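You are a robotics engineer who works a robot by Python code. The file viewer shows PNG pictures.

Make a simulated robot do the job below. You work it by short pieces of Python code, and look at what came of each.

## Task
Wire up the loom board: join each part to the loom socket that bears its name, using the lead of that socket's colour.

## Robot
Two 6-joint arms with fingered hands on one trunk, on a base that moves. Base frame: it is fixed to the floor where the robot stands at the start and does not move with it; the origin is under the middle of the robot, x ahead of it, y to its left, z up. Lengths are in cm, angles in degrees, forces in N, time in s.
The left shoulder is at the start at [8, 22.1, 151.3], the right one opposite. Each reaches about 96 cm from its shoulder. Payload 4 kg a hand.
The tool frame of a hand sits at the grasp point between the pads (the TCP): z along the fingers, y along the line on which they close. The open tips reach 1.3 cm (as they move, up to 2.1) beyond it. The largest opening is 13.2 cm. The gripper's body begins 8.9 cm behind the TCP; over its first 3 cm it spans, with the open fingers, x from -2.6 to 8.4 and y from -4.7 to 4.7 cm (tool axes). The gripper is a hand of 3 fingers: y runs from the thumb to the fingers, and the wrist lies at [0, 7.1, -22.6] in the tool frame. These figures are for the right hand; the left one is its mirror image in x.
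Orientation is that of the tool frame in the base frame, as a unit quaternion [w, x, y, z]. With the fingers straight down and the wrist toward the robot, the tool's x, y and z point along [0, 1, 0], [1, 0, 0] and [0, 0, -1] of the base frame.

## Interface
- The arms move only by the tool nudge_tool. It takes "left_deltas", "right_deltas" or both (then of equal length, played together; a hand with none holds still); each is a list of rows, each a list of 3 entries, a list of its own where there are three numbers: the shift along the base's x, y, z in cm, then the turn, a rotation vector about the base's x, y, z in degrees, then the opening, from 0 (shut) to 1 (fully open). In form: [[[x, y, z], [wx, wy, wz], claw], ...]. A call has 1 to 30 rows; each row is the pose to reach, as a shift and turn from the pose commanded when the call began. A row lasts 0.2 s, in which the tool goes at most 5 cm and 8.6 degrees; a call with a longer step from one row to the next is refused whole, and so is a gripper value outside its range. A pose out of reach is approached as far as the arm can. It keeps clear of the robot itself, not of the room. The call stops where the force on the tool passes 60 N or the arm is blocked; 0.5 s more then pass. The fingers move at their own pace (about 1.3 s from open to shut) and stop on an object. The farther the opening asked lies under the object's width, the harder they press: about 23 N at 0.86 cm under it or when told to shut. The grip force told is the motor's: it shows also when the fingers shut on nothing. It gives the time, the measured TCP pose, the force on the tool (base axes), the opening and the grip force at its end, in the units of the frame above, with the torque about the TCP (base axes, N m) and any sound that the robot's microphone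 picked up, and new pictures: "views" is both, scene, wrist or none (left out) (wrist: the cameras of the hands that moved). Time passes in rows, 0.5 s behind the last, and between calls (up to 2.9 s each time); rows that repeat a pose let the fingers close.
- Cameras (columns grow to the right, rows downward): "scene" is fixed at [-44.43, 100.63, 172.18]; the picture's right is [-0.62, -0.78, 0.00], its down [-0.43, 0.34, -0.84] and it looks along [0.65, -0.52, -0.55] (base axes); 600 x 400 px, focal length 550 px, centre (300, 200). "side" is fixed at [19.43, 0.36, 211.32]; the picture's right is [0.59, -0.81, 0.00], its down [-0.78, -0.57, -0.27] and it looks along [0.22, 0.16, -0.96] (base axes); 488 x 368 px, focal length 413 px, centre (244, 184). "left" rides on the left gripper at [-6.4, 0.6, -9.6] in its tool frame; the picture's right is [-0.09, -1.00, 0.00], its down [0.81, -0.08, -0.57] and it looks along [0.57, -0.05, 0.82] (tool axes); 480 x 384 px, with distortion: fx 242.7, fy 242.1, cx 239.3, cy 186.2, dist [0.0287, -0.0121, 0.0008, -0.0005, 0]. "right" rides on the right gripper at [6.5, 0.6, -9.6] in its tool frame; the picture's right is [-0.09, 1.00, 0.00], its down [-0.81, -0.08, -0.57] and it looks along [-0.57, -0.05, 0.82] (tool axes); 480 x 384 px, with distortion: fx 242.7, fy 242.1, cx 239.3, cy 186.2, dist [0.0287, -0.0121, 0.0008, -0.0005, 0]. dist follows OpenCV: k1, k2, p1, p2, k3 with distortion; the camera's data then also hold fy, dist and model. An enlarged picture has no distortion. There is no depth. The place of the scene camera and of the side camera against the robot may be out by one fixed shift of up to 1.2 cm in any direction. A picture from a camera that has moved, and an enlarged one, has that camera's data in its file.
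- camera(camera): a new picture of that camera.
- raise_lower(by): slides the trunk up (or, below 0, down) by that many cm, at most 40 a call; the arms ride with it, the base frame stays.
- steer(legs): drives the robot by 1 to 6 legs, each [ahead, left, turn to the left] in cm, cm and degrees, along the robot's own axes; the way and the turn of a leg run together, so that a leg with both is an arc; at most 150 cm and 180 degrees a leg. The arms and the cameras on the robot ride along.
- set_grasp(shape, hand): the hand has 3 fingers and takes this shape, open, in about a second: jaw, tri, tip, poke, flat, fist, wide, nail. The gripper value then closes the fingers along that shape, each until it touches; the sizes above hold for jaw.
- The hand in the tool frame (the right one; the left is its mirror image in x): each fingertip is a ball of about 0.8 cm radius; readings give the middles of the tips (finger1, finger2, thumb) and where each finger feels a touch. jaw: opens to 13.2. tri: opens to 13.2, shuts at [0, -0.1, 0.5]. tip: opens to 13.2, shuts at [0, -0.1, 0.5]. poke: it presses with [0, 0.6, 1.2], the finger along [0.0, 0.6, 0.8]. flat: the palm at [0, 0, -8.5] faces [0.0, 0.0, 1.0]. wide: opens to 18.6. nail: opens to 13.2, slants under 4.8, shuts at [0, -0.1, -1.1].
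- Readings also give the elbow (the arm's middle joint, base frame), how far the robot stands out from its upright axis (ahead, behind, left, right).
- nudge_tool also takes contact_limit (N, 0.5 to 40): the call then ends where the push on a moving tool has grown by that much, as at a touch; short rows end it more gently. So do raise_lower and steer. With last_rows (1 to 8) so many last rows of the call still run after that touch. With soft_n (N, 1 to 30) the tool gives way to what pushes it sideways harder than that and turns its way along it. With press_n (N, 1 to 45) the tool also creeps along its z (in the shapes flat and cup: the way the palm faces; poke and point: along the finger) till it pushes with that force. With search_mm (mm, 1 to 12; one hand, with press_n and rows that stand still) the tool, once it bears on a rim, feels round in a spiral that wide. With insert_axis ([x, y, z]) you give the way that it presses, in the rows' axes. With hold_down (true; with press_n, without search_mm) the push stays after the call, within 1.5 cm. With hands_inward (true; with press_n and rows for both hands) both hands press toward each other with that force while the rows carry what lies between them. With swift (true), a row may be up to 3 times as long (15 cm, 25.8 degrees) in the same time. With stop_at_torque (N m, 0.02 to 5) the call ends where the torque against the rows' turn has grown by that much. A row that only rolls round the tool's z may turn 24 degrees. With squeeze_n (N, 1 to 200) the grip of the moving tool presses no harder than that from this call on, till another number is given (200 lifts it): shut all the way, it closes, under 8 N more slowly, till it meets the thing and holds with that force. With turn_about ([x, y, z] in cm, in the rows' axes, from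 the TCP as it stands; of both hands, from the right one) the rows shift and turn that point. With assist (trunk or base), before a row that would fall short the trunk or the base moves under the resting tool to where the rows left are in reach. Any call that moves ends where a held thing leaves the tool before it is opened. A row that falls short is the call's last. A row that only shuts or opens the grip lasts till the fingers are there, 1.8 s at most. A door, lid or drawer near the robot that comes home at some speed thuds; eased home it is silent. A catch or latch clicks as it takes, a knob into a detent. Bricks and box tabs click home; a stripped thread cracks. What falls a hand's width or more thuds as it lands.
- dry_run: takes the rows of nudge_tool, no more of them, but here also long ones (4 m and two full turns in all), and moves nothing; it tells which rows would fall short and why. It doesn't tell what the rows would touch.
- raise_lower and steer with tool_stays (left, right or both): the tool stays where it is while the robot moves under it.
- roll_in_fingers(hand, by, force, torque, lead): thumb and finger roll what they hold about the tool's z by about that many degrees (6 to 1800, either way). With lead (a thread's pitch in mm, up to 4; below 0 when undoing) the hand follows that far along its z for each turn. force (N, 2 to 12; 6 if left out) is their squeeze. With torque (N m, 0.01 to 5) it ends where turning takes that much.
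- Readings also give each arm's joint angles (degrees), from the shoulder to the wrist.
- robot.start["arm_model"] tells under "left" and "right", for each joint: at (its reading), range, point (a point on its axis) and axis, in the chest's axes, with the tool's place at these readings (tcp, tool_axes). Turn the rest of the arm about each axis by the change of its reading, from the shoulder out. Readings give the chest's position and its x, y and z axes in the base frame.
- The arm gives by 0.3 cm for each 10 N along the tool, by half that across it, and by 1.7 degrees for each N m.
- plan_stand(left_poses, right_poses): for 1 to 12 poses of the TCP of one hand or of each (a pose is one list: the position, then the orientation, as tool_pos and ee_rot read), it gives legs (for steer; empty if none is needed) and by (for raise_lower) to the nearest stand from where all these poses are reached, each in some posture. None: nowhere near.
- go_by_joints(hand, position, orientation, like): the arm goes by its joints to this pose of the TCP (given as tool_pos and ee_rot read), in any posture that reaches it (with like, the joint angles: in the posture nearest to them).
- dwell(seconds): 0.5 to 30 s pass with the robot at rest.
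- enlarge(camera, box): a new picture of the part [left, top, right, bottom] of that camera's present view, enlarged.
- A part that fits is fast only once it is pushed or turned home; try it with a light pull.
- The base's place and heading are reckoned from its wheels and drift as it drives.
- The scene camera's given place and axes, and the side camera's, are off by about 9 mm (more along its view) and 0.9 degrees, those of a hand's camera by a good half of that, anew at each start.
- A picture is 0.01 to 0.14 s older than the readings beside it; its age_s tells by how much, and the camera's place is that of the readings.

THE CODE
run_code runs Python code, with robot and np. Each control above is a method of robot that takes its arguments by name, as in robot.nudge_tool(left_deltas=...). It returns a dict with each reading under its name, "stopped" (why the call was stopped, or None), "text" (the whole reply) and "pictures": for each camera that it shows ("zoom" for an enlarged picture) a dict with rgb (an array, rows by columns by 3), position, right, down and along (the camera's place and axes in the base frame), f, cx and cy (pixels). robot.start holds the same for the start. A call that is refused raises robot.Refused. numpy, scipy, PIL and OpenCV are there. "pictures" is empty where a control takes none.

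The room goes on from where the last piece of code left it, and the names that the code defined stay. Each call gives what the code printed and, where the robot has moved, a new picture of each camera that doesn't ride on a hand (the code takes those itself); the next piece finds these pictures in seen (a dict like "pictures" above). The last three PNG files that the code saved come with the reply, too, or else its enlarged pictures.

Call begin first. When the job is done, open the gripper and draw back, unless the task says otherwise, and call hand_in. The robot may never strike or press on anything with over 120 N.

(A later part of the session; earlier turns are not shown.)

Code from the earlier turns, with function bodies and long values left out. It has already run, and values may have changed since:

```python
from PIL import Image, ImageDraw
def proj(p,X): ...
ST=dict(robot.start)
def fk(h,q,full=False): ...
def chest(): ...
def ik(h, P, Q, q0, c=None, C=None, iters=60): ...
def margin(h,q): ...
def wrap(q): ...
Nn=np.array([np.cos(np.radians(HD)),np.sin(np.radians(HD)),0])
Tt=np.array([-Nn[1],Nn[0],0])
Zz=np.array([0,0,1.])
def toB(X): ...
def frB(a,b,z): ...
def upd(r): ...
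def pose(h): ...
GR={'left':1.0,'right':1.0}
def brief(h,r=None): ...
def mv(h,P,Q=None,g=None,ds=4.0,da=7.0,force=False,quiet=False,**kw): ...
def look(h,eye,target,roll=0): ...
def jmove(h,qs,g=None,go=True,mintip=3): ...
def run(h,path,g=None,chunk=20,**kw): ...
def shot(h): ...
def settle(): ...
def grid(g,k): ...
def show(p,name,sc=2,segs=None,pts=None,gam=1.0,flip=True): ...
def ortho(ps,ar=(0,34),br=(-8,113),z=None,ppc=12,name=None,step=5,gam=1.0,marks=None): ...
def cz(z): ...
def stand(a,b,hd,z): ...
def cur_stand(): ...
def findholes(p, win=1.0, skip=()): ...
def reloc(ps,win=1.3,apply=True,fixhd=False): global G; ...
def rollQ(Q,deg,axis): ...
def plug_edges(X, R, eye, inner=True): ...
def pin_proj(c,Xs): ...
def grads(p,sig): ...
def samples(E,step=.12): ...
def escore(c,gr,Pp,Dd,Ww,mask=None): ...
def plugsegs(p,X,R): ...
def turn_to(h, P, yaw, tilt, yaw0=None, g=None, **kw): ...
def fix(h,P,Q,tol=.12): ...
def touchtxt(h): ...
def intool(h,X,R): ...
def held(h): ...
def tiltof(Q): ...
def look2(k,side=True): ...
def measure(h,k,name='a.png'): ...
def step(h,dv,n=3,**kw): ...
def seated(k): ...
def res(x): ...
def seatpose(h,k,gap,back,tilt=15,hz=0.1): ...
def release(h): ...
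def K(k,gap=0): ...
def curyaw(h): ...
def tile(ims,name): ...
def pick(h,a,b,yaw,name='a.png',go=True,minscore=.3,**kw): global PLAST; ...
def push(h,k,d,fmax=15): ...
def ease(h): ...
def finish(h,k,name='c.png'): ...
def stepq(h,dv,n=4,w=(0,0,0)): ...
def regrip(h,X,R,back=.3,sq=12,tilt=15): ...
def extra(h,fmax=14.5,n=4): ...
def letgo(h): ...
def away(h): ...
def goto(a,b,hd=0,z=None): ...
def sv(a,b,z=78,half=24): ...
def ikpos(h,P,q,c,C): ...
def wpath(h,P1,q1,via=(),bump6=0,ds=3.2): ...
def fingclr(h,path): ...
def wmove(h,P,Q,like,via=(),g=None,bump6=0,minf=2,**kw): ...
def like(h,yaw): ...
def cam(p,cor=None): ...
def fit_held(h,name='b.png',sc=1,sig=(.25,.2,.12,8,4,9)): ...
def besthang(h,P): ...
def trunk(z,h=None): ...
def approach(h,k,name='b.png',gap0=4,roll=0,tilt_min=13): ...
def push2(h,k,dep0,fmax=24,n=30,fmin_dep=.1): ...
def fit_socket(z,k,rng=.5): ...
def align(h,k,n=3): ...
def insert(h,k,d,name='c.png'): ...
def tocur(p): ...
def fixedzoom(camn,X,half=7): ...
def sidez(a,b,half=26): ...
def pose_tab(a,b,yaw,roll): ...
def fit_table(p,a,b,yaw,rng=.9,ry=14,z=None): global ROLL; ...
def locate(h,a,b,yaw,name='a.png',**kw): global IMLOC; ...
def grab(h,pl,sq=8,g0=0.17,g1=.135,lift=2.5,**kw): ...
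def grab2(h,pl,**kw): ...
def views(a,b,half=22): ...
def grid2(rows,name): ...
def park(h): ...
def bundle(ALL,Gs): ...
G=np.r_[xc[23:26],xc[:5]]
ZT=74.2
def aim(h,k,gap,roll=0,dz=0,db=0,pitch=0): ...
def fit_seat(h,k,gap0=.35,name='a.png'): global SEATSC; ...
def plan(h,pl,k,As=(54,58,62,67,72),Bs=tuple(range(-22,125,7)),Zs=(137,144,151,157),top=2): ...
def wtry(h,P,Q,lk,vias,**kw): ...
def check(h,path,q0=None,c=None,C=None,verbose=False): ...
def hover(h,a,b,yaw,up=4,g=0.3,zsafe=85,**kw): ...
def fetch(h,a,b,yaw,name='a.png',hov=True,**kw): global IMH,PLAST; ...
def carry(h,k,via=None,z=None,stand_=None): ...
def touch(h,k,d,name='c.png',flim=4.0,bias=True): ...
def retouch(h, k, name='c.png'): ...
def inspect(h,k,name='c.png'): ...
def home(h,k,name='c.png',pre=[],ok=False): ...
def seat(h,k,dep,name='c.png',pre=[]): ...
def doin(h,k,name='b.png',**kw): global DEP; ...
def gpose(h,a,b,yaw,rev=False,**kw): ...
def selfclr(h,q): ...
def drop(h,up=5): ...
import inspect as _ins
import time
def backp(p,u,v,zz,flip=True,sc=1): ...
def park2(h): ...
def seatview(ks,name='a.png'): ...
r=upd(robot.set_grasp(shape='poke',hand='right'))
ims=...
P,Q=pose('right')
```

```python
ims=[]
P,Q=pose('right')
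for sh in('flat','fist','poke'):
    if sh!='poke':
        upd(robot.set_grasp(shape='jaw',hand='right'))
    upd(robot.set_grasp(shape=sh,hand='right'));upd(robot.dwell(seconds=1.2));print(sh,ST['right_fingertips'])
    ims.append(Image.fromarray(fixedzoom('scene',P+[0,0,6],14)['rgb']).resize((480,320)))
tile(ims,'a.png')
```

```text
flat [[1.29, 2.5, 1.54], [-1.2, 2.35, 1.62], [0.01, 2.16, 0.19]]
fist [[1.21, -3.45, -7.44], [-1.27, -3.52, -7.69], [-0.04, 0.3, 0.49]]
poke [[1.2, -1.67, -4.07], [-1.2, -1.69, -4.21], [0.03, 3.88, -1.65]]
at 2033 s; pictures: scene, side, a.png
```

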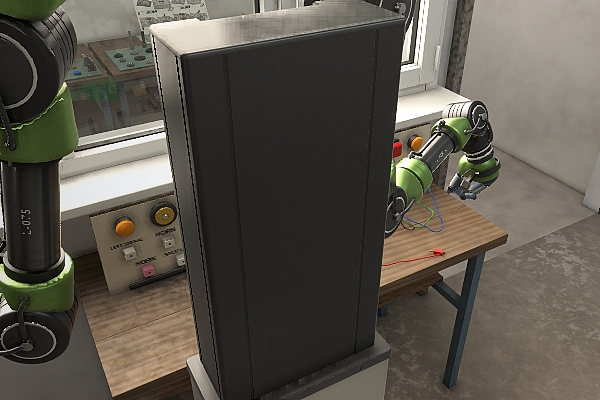

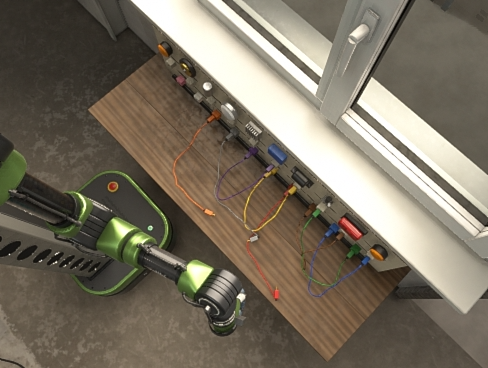

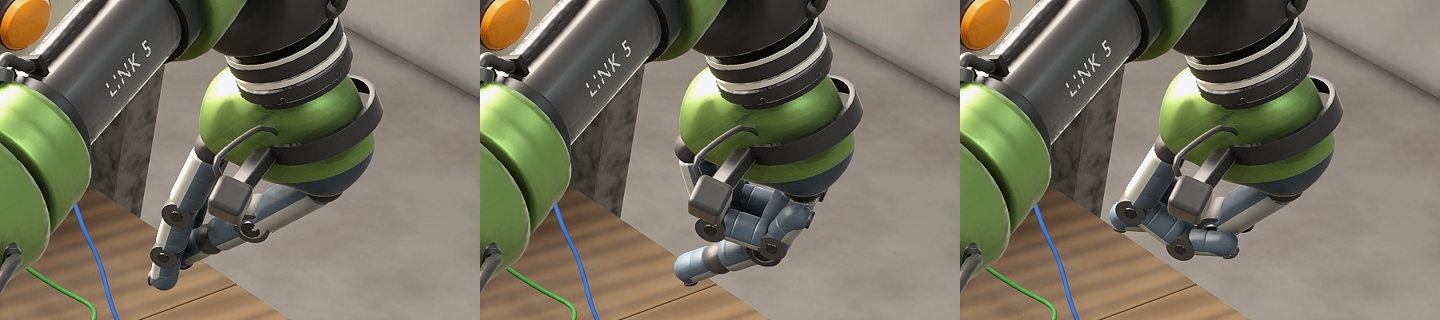

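```python
upd(robot.set_grasp(shape='jaw',hand='right'));upd(robot.set_grasp(shape='fist',hand='right'))
for g in(1,0,1):
    run('right',[pose('right')]*8,g);settle();print(g,ST['right_fingertips'],ST['right_width'])
show(shot('right'),'c.png',1)
upd(robot.set_grasp(shape='jaw',hand='right'));run('right',[pose('right')]*3,.3)
print(toB(pose('left')[0]),pose('left')[1].round(2))
best=[]
eye=frB(50,135,118)
for roll in(180,150,-150,120,-120,90,-90):
    P,Q=look('left',eye,frB(0,160,50),roll);q,e=ik('left',P,Q,ST['left_joint angles']);print(roll,q.round(0),round(e,2),margin('left',q).min().round(0))
```

```text
1 [[1.17, -3.42, -7.66], [-1.18, -3.51, -7.41], [0.04, 0.19, 0.64]] 0.0
0 [[1.17, -3.42, -7.66], [-1.18, -3.51, -7.41], [0.04, 0.19, 0.64]] 0.0
1 [[1.17, -3.42, -7.66], [-1.18, -3.51, -7.41], [0.04, 0.19, 0.64]] 0.0
[ 39.29 154.52 100.01] [[ 0.59  0.75  0.29]
 [ 0.78 -0.62  0.01]
 [ 0.19  0.22 -0.96]]
180 [  59.  -20.    0.  139.  -29.  -89. -133.] 0.0 8.0
150 [  70.  -10.    0.  133.  -20. -111. -123.] 0.0 4.0
-150 [  51.  -33.    0.  141.  -36.  -61. -140.] 0.0 6.0
120 [  80.   -4.    0.  125.   -9. -127. -107.] 0.01 -12.0
-120 [  54.  -45.    0.  138.  -38.  -25. -154.] 0.0 9.0
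90 [  91.   -3.    0.  118.    9. -138.  -85.] 0.0 -23.0
-90 [  86.  -48.    0.  132.  -91.   36. -124.] 0.0 15.0
at 2054 s; pictures: scene, side, c.png
```

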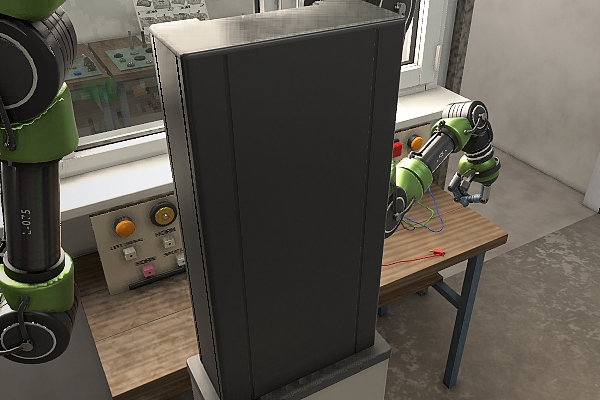

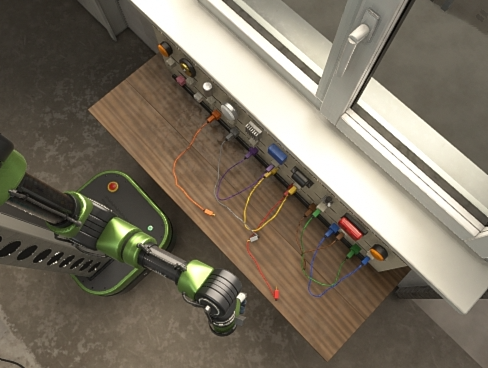

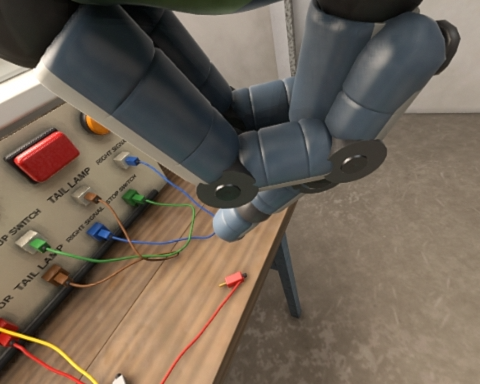

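```python
h='left';s0=shot('left')
P,Q=look('left',frB(48,140,112),frB(0,165,55),180)
wtry('left',P,Q,[59,-20,0,130,-29,-89,-133],[[]],g=1.0);settle();s1=shot('left')
P,Q=look('left',frB(48,140,112),frB(20,215,40),180)
q,e=ik('left',P,Q,ST['left_joint angles']);print(q,e)
try:
    wtry('left',P,Q,q,[[]],g=1.0);settle()
except Exception as e: print(e)
s2=shot('left')
def gridsegs(z,ar,br,st=20): return [(frB(a,b,z),frB(a,b+st,z)) for a in range(*ar,st) for b in range(*br,st)]+[(frB(a,b,z),frB(a+st,b,z)) for a in range(*ar,st) for b in range(*br,st)]
tile([show(s,None,1) for s in(s0,s1,s2)],'a.png')
ortho([s1,s2],ar=(-40,80),br=(90,240),z=0,ppc=6,name='b.png',step=20);
```

```text
[ 64.3   -8.29   0.   119.31 -41.61 -96.26 -95.45] 0.011908466376821305
at 2062 s; pictures: scene, side, a.png, b.png
```

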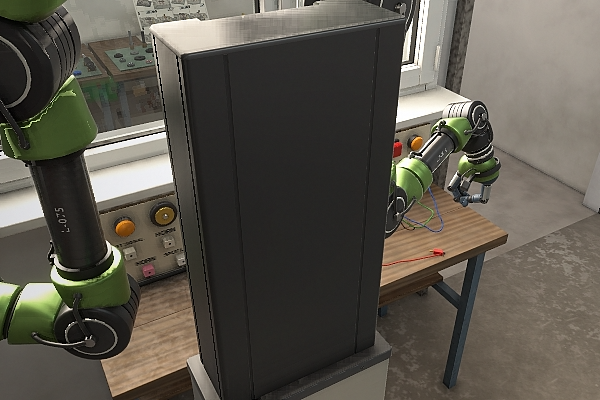

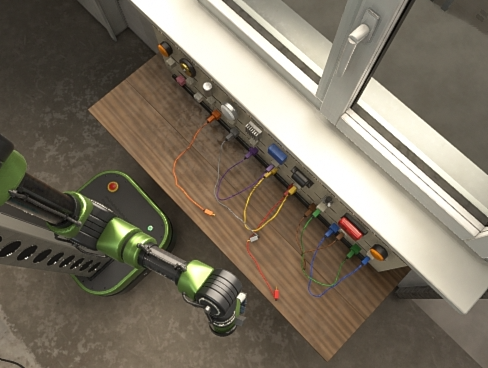

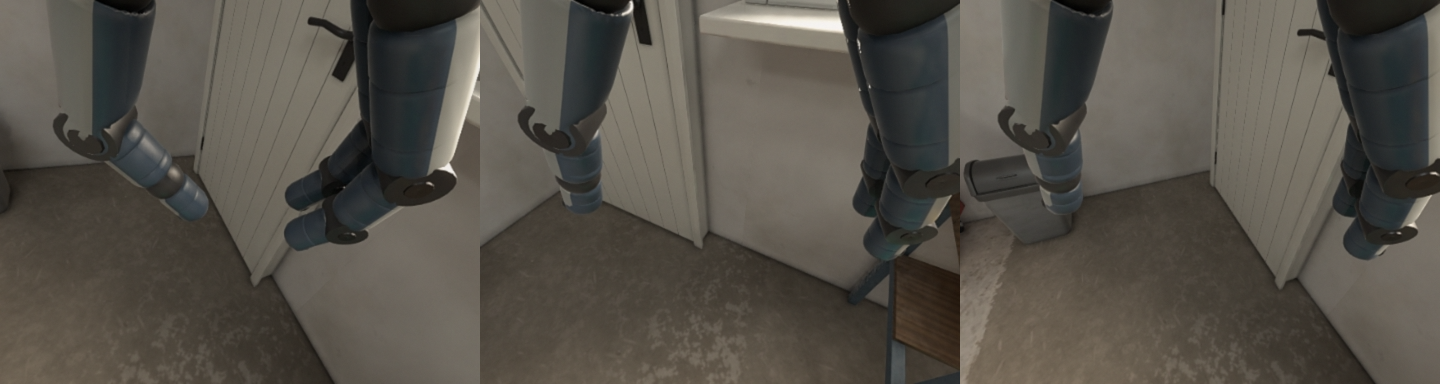

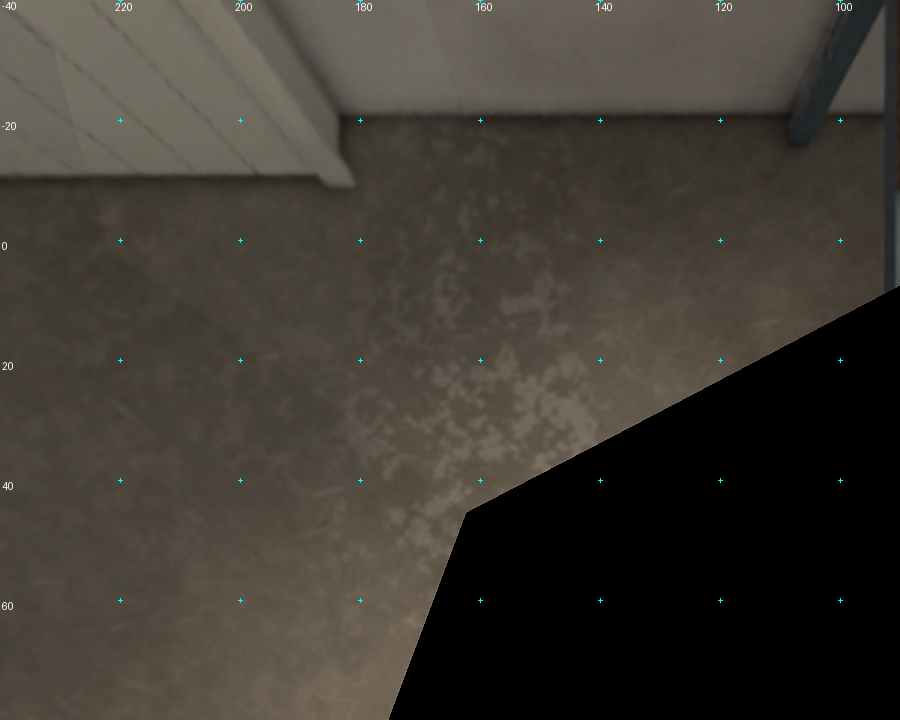

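```python
park2('left')
def spheres(h,q,c,C,fist=True):
    p,R,pts,axs=fk(h,q,True);pts=pts@C.T+c;axs=axs@C.T;P=C@p+c;Q=C@R;s=1 if h=='right' else -1
    sh,el,wr=pts[1],pts[3],pts[5];S=[]
    S+=[(*(sh+axs[1]*k*2.5),7.3) for k in(-1,1)]+[(*(sh+(el-sh)*t),5.8) for t in(.25,.45,.65,.82)]+[(*(el+axs[3]*k*2),6.5) for k in(-1,1)]
    S+=[(*(el+(wr-el)*t),r) for t,r in((.2,5.7),(.35,5.2),(.5,4.6),(.65,4.6),(.8,5.2))]+[(*(wr+axs[5]*k*2.2),5.2) for k in(-1,1)]
    L=[(0,5.3,-19,4.3),(0,3.5,-16,4.0),(0,1.8,-12,3.6),(0,-1.8,-12,3.6),(0,-5.5,-13.5,1.2),(6.5,.6,-10.3,2.1),(4,.6,-11.5,1.6)]
    if fist: L+=[(x,y,z,1.2) for x in(-1.3,1.3) for y,z in((3.4,-8.5),(2.2,-6),(1,-3.6),(-2.6,-3.8))]+[(0,-3.3,-7.5,1.3),(0,-2.7,-2.8,1.2),(0,-1.3,-1.1,.95)]
    else: L+=[(x,y,z,1.2) for x in(-1.3,1.3) for y,z in((3.6,-8.5),(6.3,-4.5),(4.8,-1.2))]+[(0,-3.6,-8,1.3),(0,-5.2,-2.8,1.3)]
    S+=[(*(P+Q@np.array([s*x,y,z])),r) for x,y,z,r in L]
    return np.array(S)
BOX={'table':([-21,-6.4,69],[32.3,111.5,ZT]),'board':([-1.8,0,ZT],[.9,105,98.3]),'parts':([0,4,77],[6.5,101,97.5]),'sill':([-25,-17.8,98.5],[1.0,180,101.8]),'win':([-60,-18,102],[-12,200,260]),'wall':([-60,-22,0],[-20,300,260]),'col':([-30,-32,0],[-14.5,-18,260]),'door':([-60,180,0],[-9,300,260]),'handle':([-60,183,88],[-2,208,112])}
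def envs(X):
    B=toB(X);return {k:(lambda d:np.linalg.norm(np.maximum(d,0),axis=-1)+np.minimum(d.max(-1),0))(np.maximum(np.array(lo)-B,B-np.array(hi))) for k,(lo,hi) in BOX.items()}
def overlay(p,S,sc=1,flip=False):
    im=show(p,None,sc,flip=flip);dr=ImageDraw.Draw(im);c_=cam(p) if 'h' in p else p;H,W=p['rgb'].shape[:2]
    for x in S:
        d=(x[:3]-c_['position'])@np.array(c_['along'])
        if d<3: continue
        u,v=proj(c_,x[:3]);r=c_['f']*x[3]/d
        if flip:u,v=W-1-u,H-1-v
        dr.ellipse([(u-r)*sc,(v-r)*sc,(u+r)*sc,(v+r)*sc],outline=(0,255,255))
    return im
upd(robot.set_grasp(shape='jaw',hand='right'));upd(robot.set_grasp(shape='fist',hand='right'));GR['right']=1;settle()
c,C=chest();S_=spheres('right',ST['right_joint angles'],c,C);P=pose('right')[0]
overlay(fixedzoom('scene',P+[0,0,12],26),S_,2).save('a.png');overlay(fixedzoom('side',P+[0,14,12],42),S_,2).save('b.png')
```

```text
at 2068 s; pictures: scene, side, a.png, b.png
```

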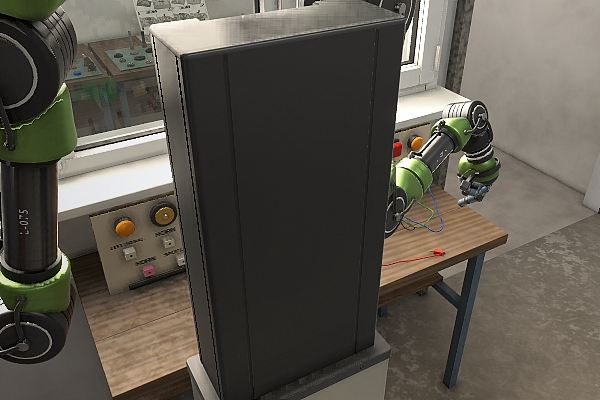

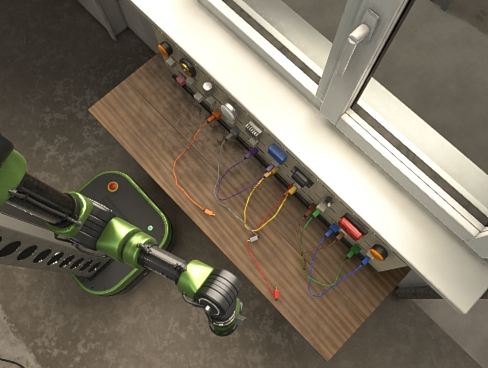

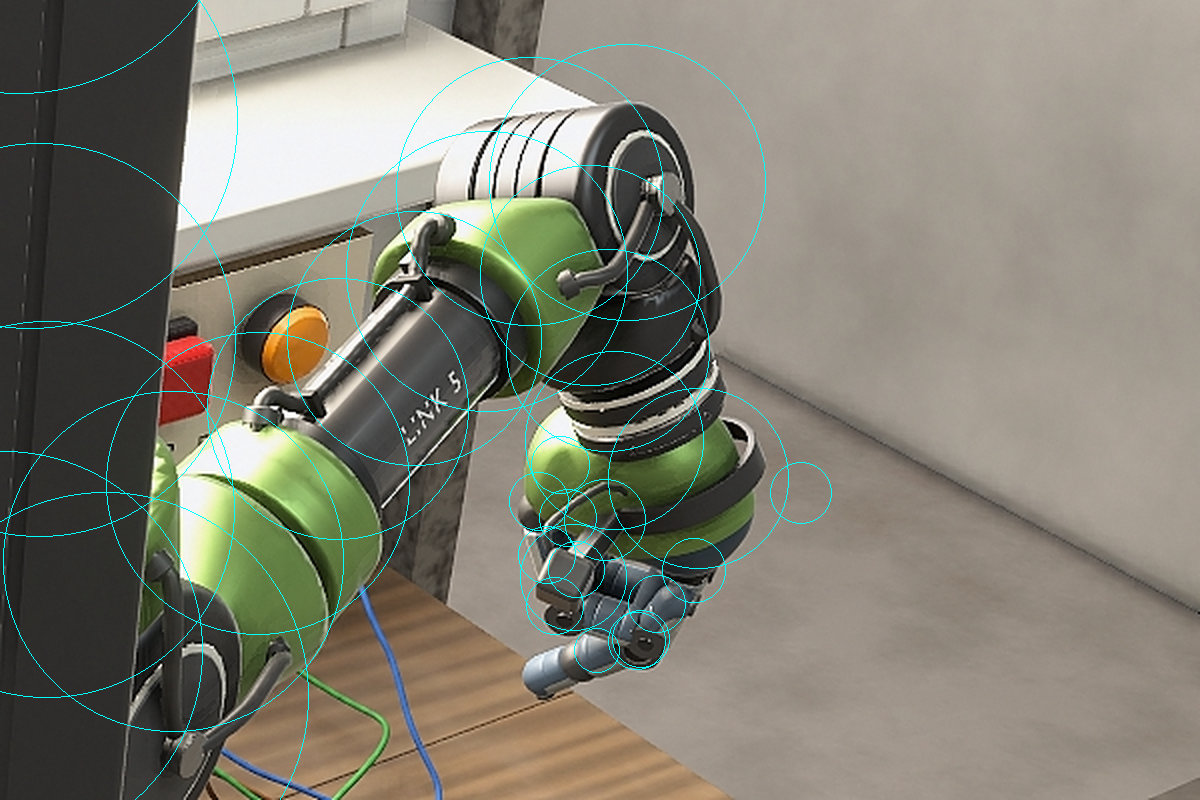

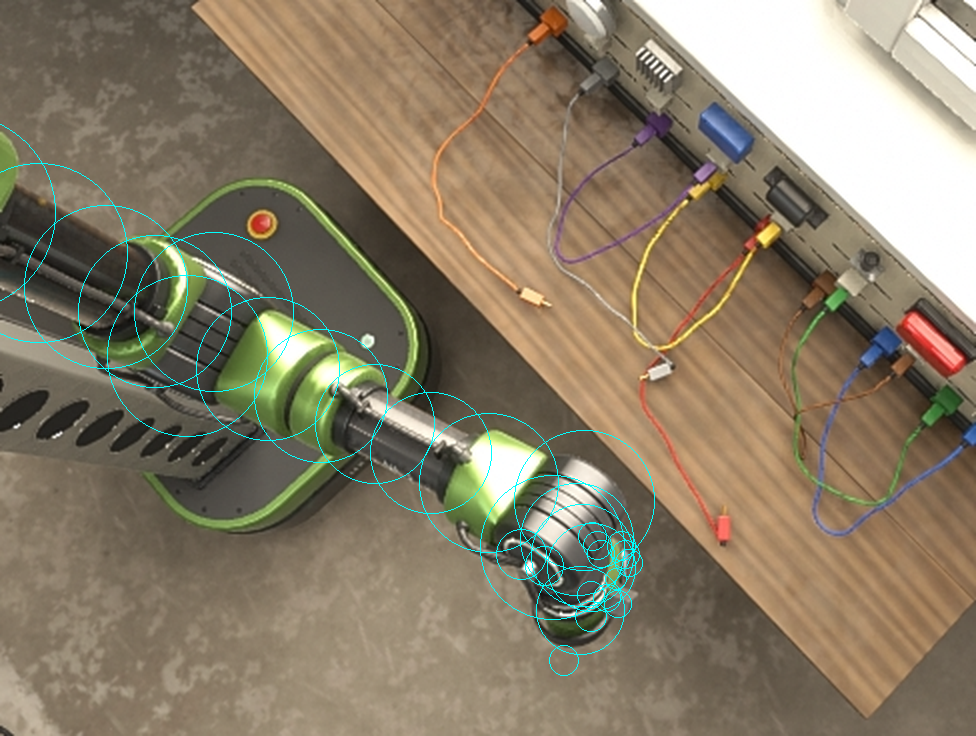

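```python
def spheres(h,q,c,C,fist=True):
    p,R,pts,axs=fk(h,q,True);pts=pts@C.T+c;axs=axs@C.T;P=C@p+c;Q=C@R;s=1 if h=='right' else -1
    sh,el,wr=pts[1],pts[3],pts[5];S=[]
    S+=[(*(sh+axs[1]*k*2.5),6.8) for k in(-1,1)]+[(*(sh+(el-sh)*t),5.2) for t in(.25,.45,.65,.82)]+[(*(el+axs[3]*k*2),5.8) for k in(-1,1)]
    S+=[(*(el+(wr-el)*t),r) for t,r in((.2,5.0),(.35,4.7),(.5,4.0),(.65,4.0),(.8,4.6))]+[(*(wr+axs[5]*k*2.0),4.5) for k in(-1,1)]
    L=[(0,4.5,-18.5,4.1),(0,2.5,-15.5,3.8),(0,1.4,-12,3.4),(0,-1.4,-12,3.4),(0,-3.8,-13.8,1.3),(6.5,.6,-10.3,2.0),(4,.6,-11.5,1.6)]
    if fist: L+=[(x,y,z,1.2) for x in(-1.3,1.3) for y,z in((3.4,-8.5),(2.2,-6),(1,-3.6),(-2.6,-3.8))]+[(0,-3.3,-7.5,1.3),(0,-2.7,-2.8,1.2)]
    else: L+=[(x,y,z,1.2) for x in(-1.3,1.3) for y,z in((3.6,-8.5),(6.3,-4.5),(4.8,-1.2))]+[(0,-3.6,-8,1.3),(0,-5.2,-2.8,1.3)]
    S+=[(*(P+Q@np.array([s*x,y,z])),r) for x,y,z,r in L]
    return np.array(S)
LO=np.array([v[0] for v in BOX.values()],float);HI=np.array([v[1] for v in BOX.values()],float);BN=list(BOX)
def clr(h,q,c,C,fist=True,who=False):
    S=spheres(h,q,c,C,fist);B=toB(S[:,:3]);d=np.maximum(LO[None]-B[:,None],B[:,None]-HI[None]);d=np.linalg.norm(np.maximum(d,0),axis=-1)+np.minimum(d.max(-1),0)-S[:,3:4]
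    if who: i,j=np.unravel_index(d.argmin(),d.shape);return round(float(d.min()),1),int(i),BN[j]
    return d.min()
TH=np.array([0,.25,.55])
def rakeQ(h,p,yaw,roll):
    # tool z along the tunnel (right hand from the left end, left hand from the right end); yaw>0 turns it toward the wall
    s=1 if h=='right' else -1;f=-s*Tt*np.cos(np.radians(yaw))+Nn*np.sin(np.radians(yaw));pp=np.radians(p)
    z=f*np.cos(pp)-Zz*np.sin(pp);y=-f*np.sin(pp)-Zz*np.cos(pp);x=np.cross(y,z);r=np.radians(roll)
    y=y*np.cos(r)+s*x*np.sin(r);return np.c_[np.cross(y,z),y,z]
def rakeP(a,b,z,Q): return frB(a,b,z)-Q@TH
def bodyclr(a,b,hd,z):
    c,C=stand(a,b,hd,z);L=[(x,y,zz-z) for x in(-29,0,25) for y in(-25,0,25) for zz in(10,25)]
    X=c+np.array(L)@C.T;B=toB(X);legs=min(np.hypot(np.maximum(np.abs((C.T@(frB(aa,bb,0)-c))[0]+2)-27,0),np.maximum(np.abs((C.T@(frB(aa,bb,0)-c))[1])-25,0))-3 for aa in(27,-16,5) for bb in(-2,107))
    m=min(legs,(B[:,0]+20)[B[:,1]>-32].min() if (B[:,1]>-32).any() else 99,(B[:,0]+9)[B[:,1]>178].min() if (B[:,1]>178).any() else 99)
    L=[(x,y,zz) for x in(-8,15) for y in(-31,-15,0,15,31) for zz in(8,16,26)]+[(x,y,zz-z) for x in(-20,0) for y in(-14,14) for zz in(72,100)]
    return min(m,min(v.min() for v in envs(c+np.array(L)@C.T).values()))
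def evalstand(h,x,pts,q0,verbose=False):
    a,b,hd,z,p,yaw,roll=x[:7];c,C=stand(a,b,hd,z);q=np.array(q0,float);sc=[bodyclr(a,b,hd,z)-2];qs=[]
    for (pa,pb,pz,dy) in pts:
        Q=rakeQ(h,p,yaw+dy,roll);q,e=ik(h,rakeP(pa,pb,pz,Q),Q,q,c,C,iters=20 if qs else 40);m=margin(h,q);m[2]-=8
        v=[clr(h,q,c,C)-1,m.min()/4,(abs(q[5])-12)/4,selfclr(h,q)+1,3-e*10];sc.append(min(v));qs.append(q)
        if verbose: print((pa,pb,pz),q.round(0),np.round(v,1),clr(h,q,c,C,who=True))
        if e>3: return -20-e,qs
    if verbose: print('body',sc[0])
    return min(sc),qs
PTS_R=[(-14,81,75,0),(-14,95,75,0),(-13,108.5,75,0),(-2,108.5,75,0),(12,108.5,75,0),(-13,81,77.5,0)]
rng=np.random.default_rng(0);res_=[];t0=time.time()
while time.time()-t0<40:
    x=np.array([rng.uniform(12,45),rng.uniform(135,185),rng.uniform(-90,10),rng.uniform(85,135),rng.uniform(35,55),rng.uniform(0,20),rng.uniform(0,45)])
    if bodyclr(*x[:4])<2: continue
    c,C=stand(*x[:4]);Q=rakeQ('right',*x[4:7])
    for seed in([0,10,0,100,-60,-60,-90],[0,10,0,100,60,-60,90],[0,10,0,100,120,60,-90],[0,10,0,100,-120,60,90]):
        q,e=ik('right',rakeP(-14,81,75,Q),Q,seed,c,C,iters=25);q=wrap(q)
        if e<.1 and margin('right',q).min()>0 and clr('right',q,c,C)>-4:
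            s_,qs=evalstand('right',x,PTS_R,q);res_.append((s_,x,q))
res_.sort(key=lambda r:-r[0]);print(len(res_))
for r in res_[:8]: print(round(r[0],1),r[1].round(0),r[2].round(0))
```

```text
294
0.4 [ 28. 178. -22. 103.  39.   1.  15.] [  29.   51.    0.   48.  -74.  -30. -120.]
0.4 [ 28. 178. -22. 103.  39.   1.  15.] [ 29.  51.   0.  48. 106.  30.  60.]
0.4 [ 28. 178. -22. 103.  39.   1.  15.] [  29.   51.    0.   48.  -74.  -30. -120.]
0.4 [ 28. 178. -22. 103.  39.   1.  15.] [ 29.  51.   0.  48. 106.  30.  60.]
-0.8 [ 23. 169. -31. 118.  44.   2.  13.] [  17.   36.    0.   54.  -81.  -31. -108.]
-0.8 [ 23. 169. -31. 118.  44.   2.  13.] [  17.   36.    0.   54.  -81.  -31. -108.]
-0.8 [ 23. 169. -31. 118.  44.   2.  13.] [17. 36.  0. 54. 99. 31. 72.]
-0.8 [ 23. 169. -31. 118.  44.   2.  13.] [17. 36.  0. 54. 99. 31. 72.]
at 2068 s; pictures: none, as the robot has not moved
```

```python
QO=[100,-5,0,125,-25,-90,-100]
def ev2(h,x,q0,pts,verbose=False):
    a,b,hd,z=x[:4];c,C=stand(a,b,hd,z);q=np.array(q0,float);o='left' if h=='right' else 'right'
    sc=[bodyclr(a,b,hd,z)-1.5,clr(o,QO,c,C,False)-3];qs=[]
    for (pa,pb,pz,w) in pts:
        ang=np.array([np.interp(w,[0,1,2],[x[4+i],x[7+i],x[10+i]]) for i in range(3)]);Q=rakeQ(h,*ang)
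        q,e=ik(h,rakeP(pa,pb,pz,Q),Q,q,c,C,iters=20 if qs else 40);m=margin(h,q);m[2]-=8
        steep=np.degrees(np.arcsin(-(Q@np.array([0,.68,.73]))[2]))
        v=[clr(h,q,c,C),m.min()/4,(abs(q[5])-12)/4,selfclr(h,q)+1,5-e*10,(steep-50)/4];sc.append(min(v));qs.append(q)
        if verbose: print((pa,pb,pz),ang.round(0),q.round(0),np.round(v,1),clr(h,q,c,C,who=True))
        if e>3: return -20-e,qs
    if verbose: print('body',np.round(sc[:2],1))
    sc=np.array(sc);return -np.log(np.exp(-sc*2).sum())/2,qs
def refine(h,x0,q0,pts,T=25,seed=0):
    rg=np.random.default_rng(seed);x=np.array(x0,float);s,qs=ev2(h,x,q0,pts);q=qs[0];sg=np.r_[2,3,4,3,[3,3,5]*3];t0=time.time()
    while time.time()-t0<T:
        xn=x+sg*rg.normal(size=13)*(rg.random(13)<.4)*rg.choice([.3,1]);sn,qn=ev2(h,xn,q,pts)
        if sn>s: x,s,q=xn,sn,qn[0]
    return s,x,q
PR=[(-14,81,75,0),(-13.5,81,77.5,0),(-14,95,75,.5),(-13,108.5,75,1),(-2,108.5,75,1.45),(12,108.5,75,2)]
outs=[]
for r in (res_[0],res_[4]):
    s,x,q=refine('right',np.r_[r[1],r[1][4:],r[1][4:]],r[2],PR,T=25);outs.append((s,x,q));print(round(s,2),x.round(1));ev2('right',x,q,PR,True)
```

```text
1.2 [ 33.8 176.1 -19.2 106.8  47.   -2.1  12.7  52.    3.   14.7  49.3   5.4 -14.5]
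(-14, 81, 75) [47. -2. 13.] [  28.   63.    0.   23.  -82.  -36. -103.] [ 2.1  3.2  6.  44.4  3.2  7.6] (2.1, 24, 'table')
(-13.5, 81, 77.5) [47. -2. 13.] [  28.   62.    0.   29.  -75.  -37. -111.] [ 2.   4.8  6.3 44.1  4.8  7.6] (2.0, 12, 'board')
(-14, 95, 75) [50.  0. 14.] [  20.   38.    0.   72.  -57.  -51. -136.] [ 2.1  9.   9.7 35.   5.   7.4] (2.1, 24, 'table')
(-13, 108.5, 75) [52.  3. 15.] [  10.   25.    0.   96.  -54.  -64. -144.] [ 2.3  7.  12.9 27.7  5.   7.1] (2.3, 24, 'table')
(-2, 108.5, 75) [51.  4.  2.] [  16.   13.    0.  113.  -55.  -66. -139.] [ 2.1  6.5 13.6 21.2  5.   8.6] (2.1, 31, 'board')
(12, 108.5, 75) [ 49.   5. -14.] [  29.   -0.    0.  130.  -51.  -65. -133.] [ 2.1  2.3 13.4 13.2  5.   7.3] (2.1, 28, 'table')
body [9.4 9.1]
1.16 [ 29.1 172.6 -22.1 115.1  46.2  -2.6  12.5  54.7   7.2  30.   51.9 -14.4 -30.4]
(-14, 81, 75) [46. -3. 13.] [  25.   49.    0.   36.  -85.  -37. -100.] [ 1.9  6.5  6.3 39.9  5.   7.6] (1.9, 24, 'table')
(-13.5, 81, 77.5) [46. -3. 13.] [  25.   47.    0.   44.  -77.  -38. -110.] [ 2.2  8.6  6.5 39.1  4.9  7.6] (2.2, 13, 'wall')
(-14, 95, 75) [50.  2. 21.] [  18.   26.    0.   79.  -52.  -43. -143.] [ 2.1  7.3  7.8 28.7  5.   6.3] (2.1, 24, 'table')
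(-13, 108.5, 75) [55.  7. 30.] [   9.   12.    0.  103.  -39.  -53. -161.] [ 2.3  2.7 10.2 20.2  5.   4.9] (2.3, 24, 'table')
(-2, 108.5, 75) [53. -2.  3.] [  11.    5.    0.  111.  -62.  -68. -127.] [ 1.9  7.  14.1 15.8  5.   8.1] (1.9, 31, 'board')
(12, 108.5, 75) [ 52. -14. -30.] [ 19.  -1.   0. 118. -73. -90. -99.] [ 2.1  5.3 19.6 12.4  4.9  4.9] (2.1, 28, 'table')
body [4. 4.]
at 2068 s; pictures: none, as the robot has not moved
```

```python
def simpath(seq,n=8,fist={'right':True,'left':False}):
    for (s0,l0,r0),(s1,l1,r1) in zip(seq,seq[1:]):
        w=[]
        for t in np.linspace(0,1,n):
            st=np.array(s0)*(1-t)+np.array(s1)*t;c,C=stand(*st);ql=np.array(l0)*(1-t)+np.array(l1)*t;qr=np.array(r0)*(1-t)+np.array(r1)*t
            w.append((clr('left',ql,c,C,fist['left'],True),clr('right',qr,c,C,fist['right'],True),round(float(bodyclr(*st)),1),round(min(selfclr('left',ql),selfclr('right',qr)),1)))
        print(np.round(s1),'L',min(x[0] for x in w),'R',min(x[1] for x in w),'body',min(x[2] for x in w),'self',min(x[3] for x in w))
x=outs[0][1].copy();x[:4]=[32.5,173,-20,108];XR=x;ev2('right',XR,outs[0][2],PR+[(-14,78,75,0)],True)
ql=ST['left_joint angles'];qr=ST['right_joint angles'];s0=cur_stand();QE=[29,2,0,125,-51,-65,-133]
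simpath([(s0,ql,qr),(s0,QO,qr),((62,173,0,s0[3]),QO,qr),((62,173,0,s0[3]),QO,QE),((62,173,-20,s0[3]),QO,QE),((62,173,-20,116),QO,QE),((32.5,173,-20,116),QO,QE)])
for st,hh,q in(((62,173,0,154),'left',QO),((32.5,173,-20,116),'left',QO),((32.5,173,-20,116),'right',QE)):
    c,C=stand(*st);print(hh,toB(C@fk(hh,q)[0]+c).round(0),toB(spheres(hh,q,c,C)[:,:3]).max(0).round(0),toB(spheres(hh,q,c,C)[:,:3]).min(0).round(0))
```

```text
(-14, 81, 75) [47. -2. 13.] [  26.   53.    0.   41.  -73.  -40. -115.] [ 1.7  7.8  6.9 41.4  5.   7.6] (1.7, 13, 'wall')
(-13.5, 81, 77.5) [47. -2. 13.] [  26.   52.    0.   47.  -67.  -41. -122.] [ 1.8  9.3  7.3 41.1  5.   7.6] (1.8, 12, 'board')
(-14, 95, 75) [50.  0. 14.] [  17.   33.    0.   79.  -57.  -53. -137.] [ 2.1  8.8 10.3 32.5  4.8  7.4] (2.1, 24, 'table')
(-13, 108.5, 75) [52.  3. 15.] [   7.   21.    0.  100.  -56.  -66. -143.] [ 2.3  7.3 13.4 25.2  5.   7.1] (2.3, 24, 'table')
(-2, 108.5, 75) [51.  4.  2.] [  13.    9.    0.  117.  -57.  -68. -137.] [ 2.1  5.6 14.  18.4  5.   8.6] (2.1, 31, 'board')
(12, 108.5, 75) [ 49.   5. -14.] [  25.   -6.    0.  133.  -54.  -66. -130.] [ 2.1  1.5 13.5  9.7  5.   7.3] (2.1, 28, 'table')
(-14, 78, 75) [47. -2. 13.] [ 28.  63.   0.  20. -85. -36. -99.] [ 0.3  2.6  6.  44.4  5.   7.6] (0.3, 11, 'board')
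body [8.  7.6]
[ 62.  90.  -0. 155.] L (33.1, 23, 'sill') R (28.6, 31, 'table') body 6.8 self 8.9
[ 62. 173.   0. 155.] L (41.4, 7, 'table') R (28.5, 31, 'table') body 6.8 self 8.9
[ 62. 173.   0. 155.] L (48.9, 7, 'handle') R (25.5, 24, 'sill') body 39.2 self 8.9
[ 62. 173. -20. 155.] L (41.7, 7, 'handle') R (26.6, 24, 'sill') body 36.4 self 8.9
[ 62 173 -20 116] L (39.9, 7, 'sill') R (11.9, 24, 'table') body 36.4 self 8.9
[ 32. 173. -20. 116.] L (11.1, 1, 'handle') R (3.4, 25, 'parts') body 9.5 self 8.9
left [ 63. 237. 109.] [ 69. 236. 154.] [ 52. 195. 111.]
left [ 11. 233.  71.] [ 20. 234. 116.] [ 10. 191.  73.]
right [ 11. 104.  83.] [ 35. 151. 116.] [  9. 104.  79.]
at 2068 s; pictures: none, as the robot has not moved
```

```python
for uv in[(252,171),(120,195),(110,232),(65,243),(254,185)]: print(uv,backp(s2,*uv,0).round(0))
for zz in(40,55,70): print(zz,backp(s2,70,160,zz).round(0),backp(s2,20,198,zz).round(0))
QO2=[105,-22,0,135,-25,-105,-100]
for q in(QO,QO2):
    c,C=stand(62,173,-20,116);S_=toB(spheres('left',q,c,C,False)[:,:3]);print(q,S_.max(0).round(0),S_.min(0).round(0),selfclr('left',q))
```

```text
(252, 171) [-16. 284.   0.]
(120, 195) [ 81. 289.   0.]
(110, 232) [ 87. 256.   0.]
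(65, 243) [111. 256.   0.]
(254, 185) [-11. 267.   0.]
40 [ 94. 275.  40.] [110. 249.  40.]
55 [ 85. 247.  55.] [ 97. 226.  55.]
70 [ 75. 219.  70.] [ 85. 204.  70.]
[100, -5, 0, 125, -25, -90, -100] [ 50. 234. 116.] [ 36. 191.  72.] 8.874131606882147
[105, -22, 0, 135, -25, -105, -100] [ 53. 216. 116.] [ 41. 180.  67.] 6.8395787330382465
at 2068 s; pictures: none, as the robot has not moved
```

```python
jmove('left',[QO],g=.3)
goto(62,173,0,None)
jmove('right',[QE],g=1)
goto(62,173,-20,None);print(np.round(cur_stand(),1))
show(shot('right'),'a.png',2);
```

```text
tip clr 39.2 n 7
left P [ 12.61 132.48 109.7 ] B [ 62.41 153.12 109.7 ] F [-0.2, 0.6, 0.3] w 3.91 gf 0.1 stop None
[100.8, -5.0, 0.0, 125.0, -24.5, -89.7, -100.5]
stand [ 61.  172.9  -1.8 154.7]
tip clr 24.7 n 14
right P [ 50.98  87.66 122.1 ] B [ 18.47 113.75 122.1 ] F [0.0, 0.1, -0.7] w 0.0 gf 0.0 stop None
[29.1, 1.8, 0.0, 125.8, -51.0, -65.2, -133.3]
stand [ 61.9 173.  -20.1 154.7]
[ 61.9 173.  -20.1 154.7]
at 2081 s; pictures: scene, side, a.png
```

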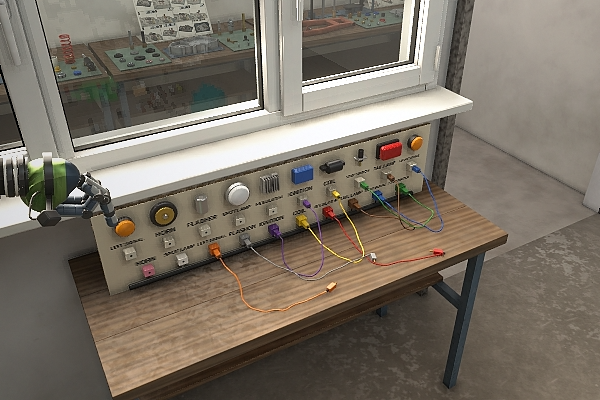

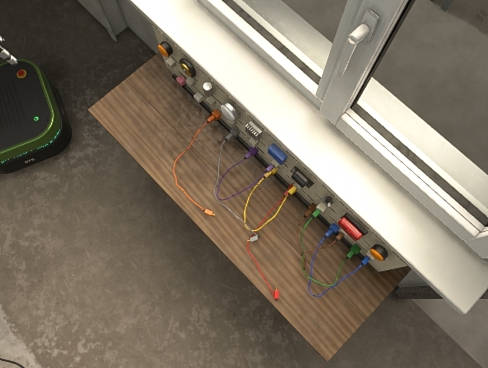

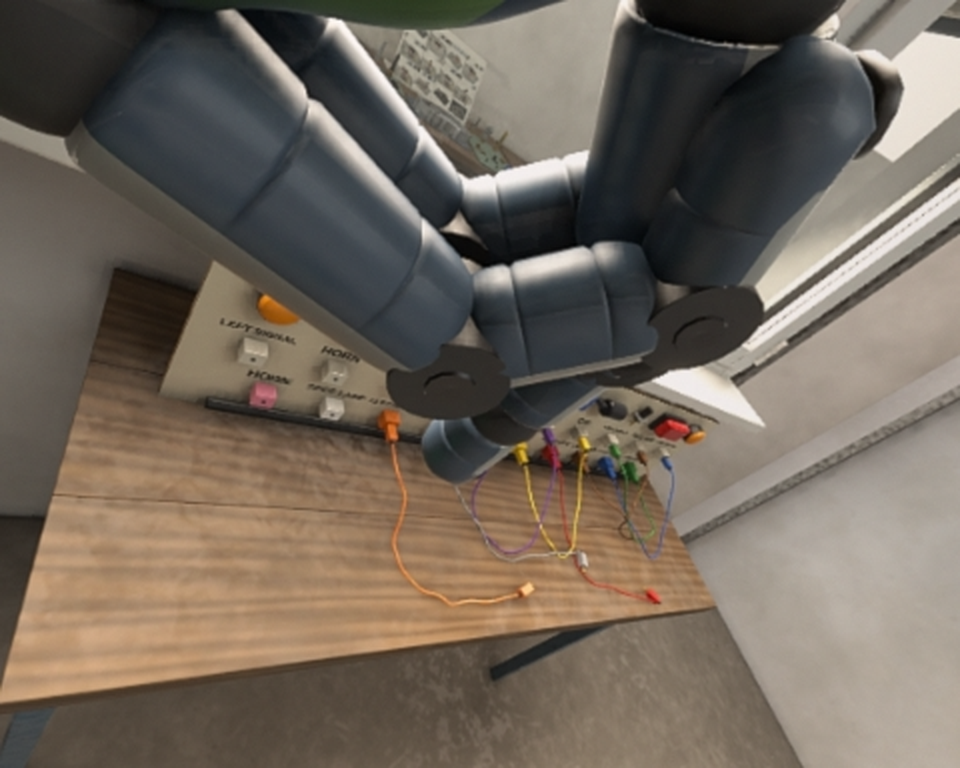

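```python
trunk(118);goto(40,173,-20,None);h='right';settle();brief(h)
p=shot(h);pts=[grid(G,k) for k in('B0','B1','T0','T1','T2','T3')]
segs=[(frB(.9,105,ZT),frB(.9,105,98)),(frB(-20,111.5,ZT),frB(32,111.5,ZT)),(frB(.9,105,ZT),frB(.9,60,ZT))]
show(p,'a.png',2,pts=pts,segs=segs);print(findholes(p,1.3))
```

```text
stand [ 39.9 173.2 -19.9 118. ]
right P [50.26 78.06 85.27] B [ 17.92 104.13  85.27] F [0.3, 0.6, 0.2] w 0.0 gf 0.0 stop None
{}
at 2088 s; pictures: scene, side, a.png
```

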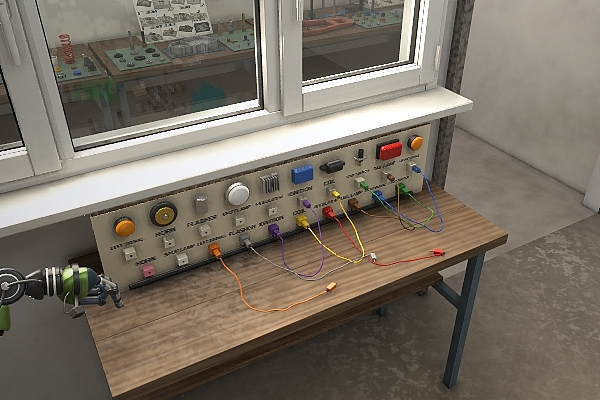

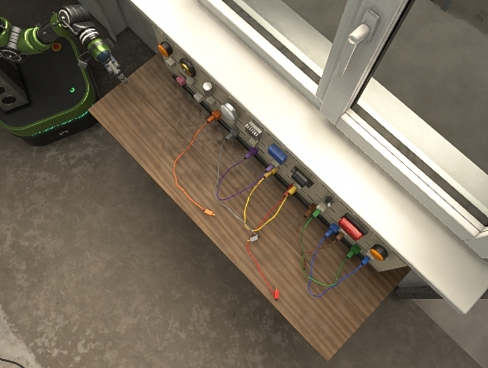

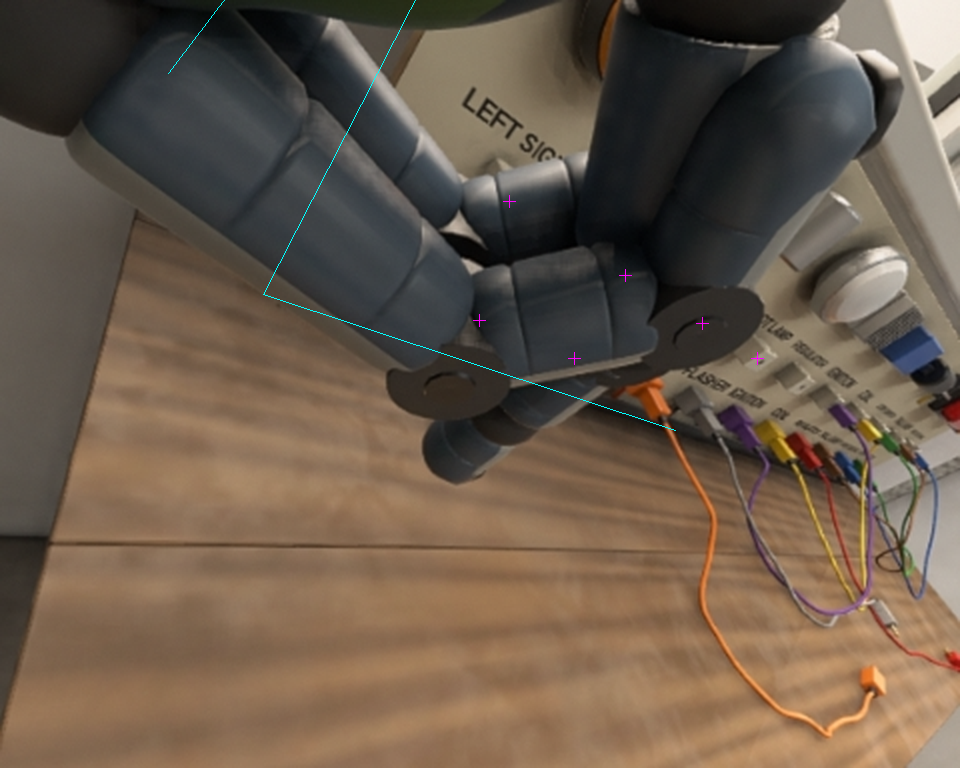

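```python
P,Q=pose(h);mv(h,P+[0,0,4],Q,g=1,force=True,quiet=True)
upd(robot.set_grasp(shape='jaw',hand='right'));settle();p=shot(h)
print(findholes(p,1.5))
show(p,'a.png',2,pts=pts,segs=segs);
```

```text
{}
at 2091 s; pictures: scene, side, a.png
```

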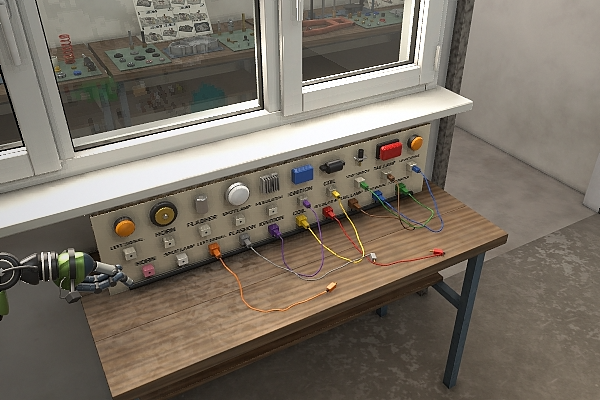

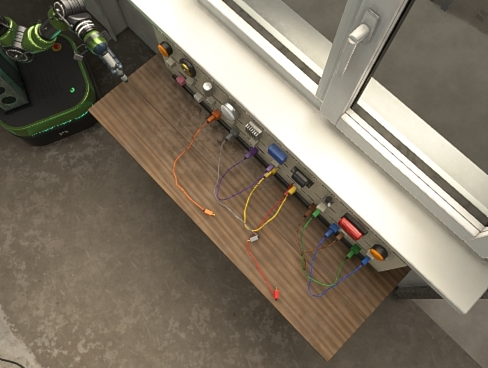

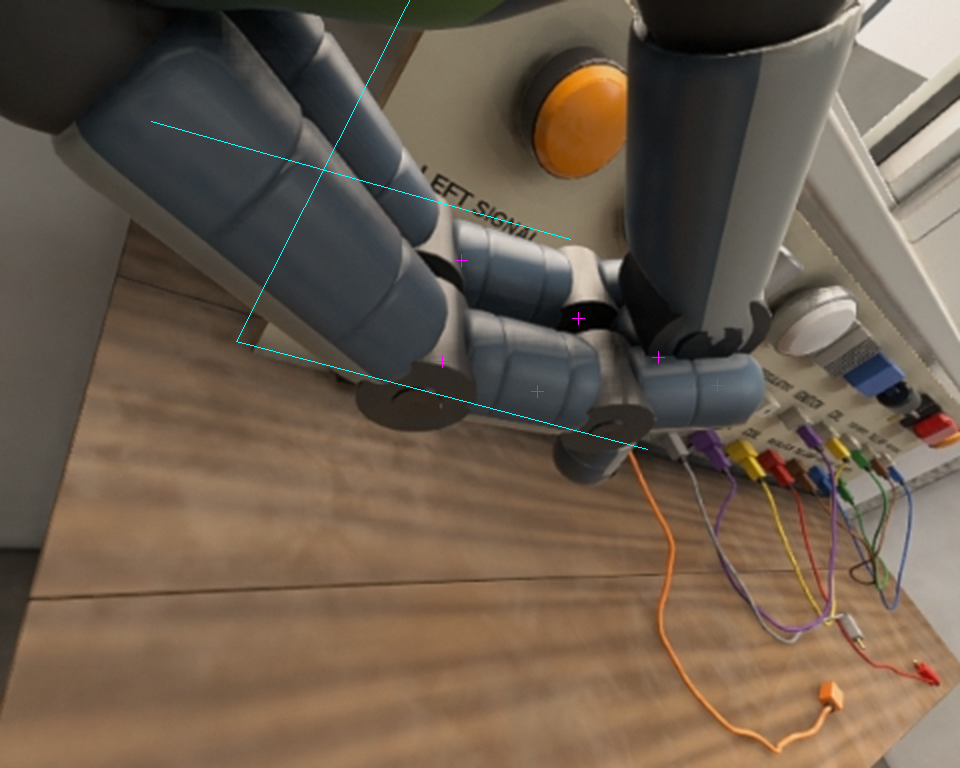

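```python
upd(robot.dwell(seconds=1.5));print(ST['right_shape'],ST['right_fingertips'],ST['right_width'])
def openjaw(h):
    for via in(None,'poke','flat','wide'):
        if via: upd(robot.set_grasp(shape=via,hand=h));upd(robot.dwell(seconds=.8))
        upd(robot.set_grasp(shape='jaw',hand=h));upd(robot.dwell(seconds=1.5));t=np.array(ST[h+'_fingertips']);print(via,t.tolist())
        if t[0,1]>6 and t[2,1]<-6: GR[h]=1;return True
    return False
t=np.array(ST[h+'_fingertips'])
if not(t[0,1]>6 and t[2,1]<-6): print(openjaw(h))
p=shot(h);print(findholes(p,1.5))
show(p,'a.png',2,pts=pts,segs=segs);
```

```text
jaw [[1.18, -4.44, -2.81], [-1.2, -4.52, -2.92], [0.01, -2.95, 1.33]] 0.0
None [[1.22, -4.49, -2.78], [-1.15, -4.42, -2.8], [-0.08, -2.95, 1.38]]
poke [[1.25, 7.27, 0.57], [-1.2, 7.41, 0.45], [0.06, -7.52, 0.38]]
True
{'B0': (np.float64(255.1263650546022), np.float64(198.53666146645864), 0.28799766302108765), 'T0': (np.float64(245.32798165137615), np.float64(248.0275229357798), 0.48219436407089233), 'T1': (np.float64(186.73185237012422), np.float64(220.3193982858143), 0.316521555185318)}
at 2101 s; pictures: scene, side, a.png
```

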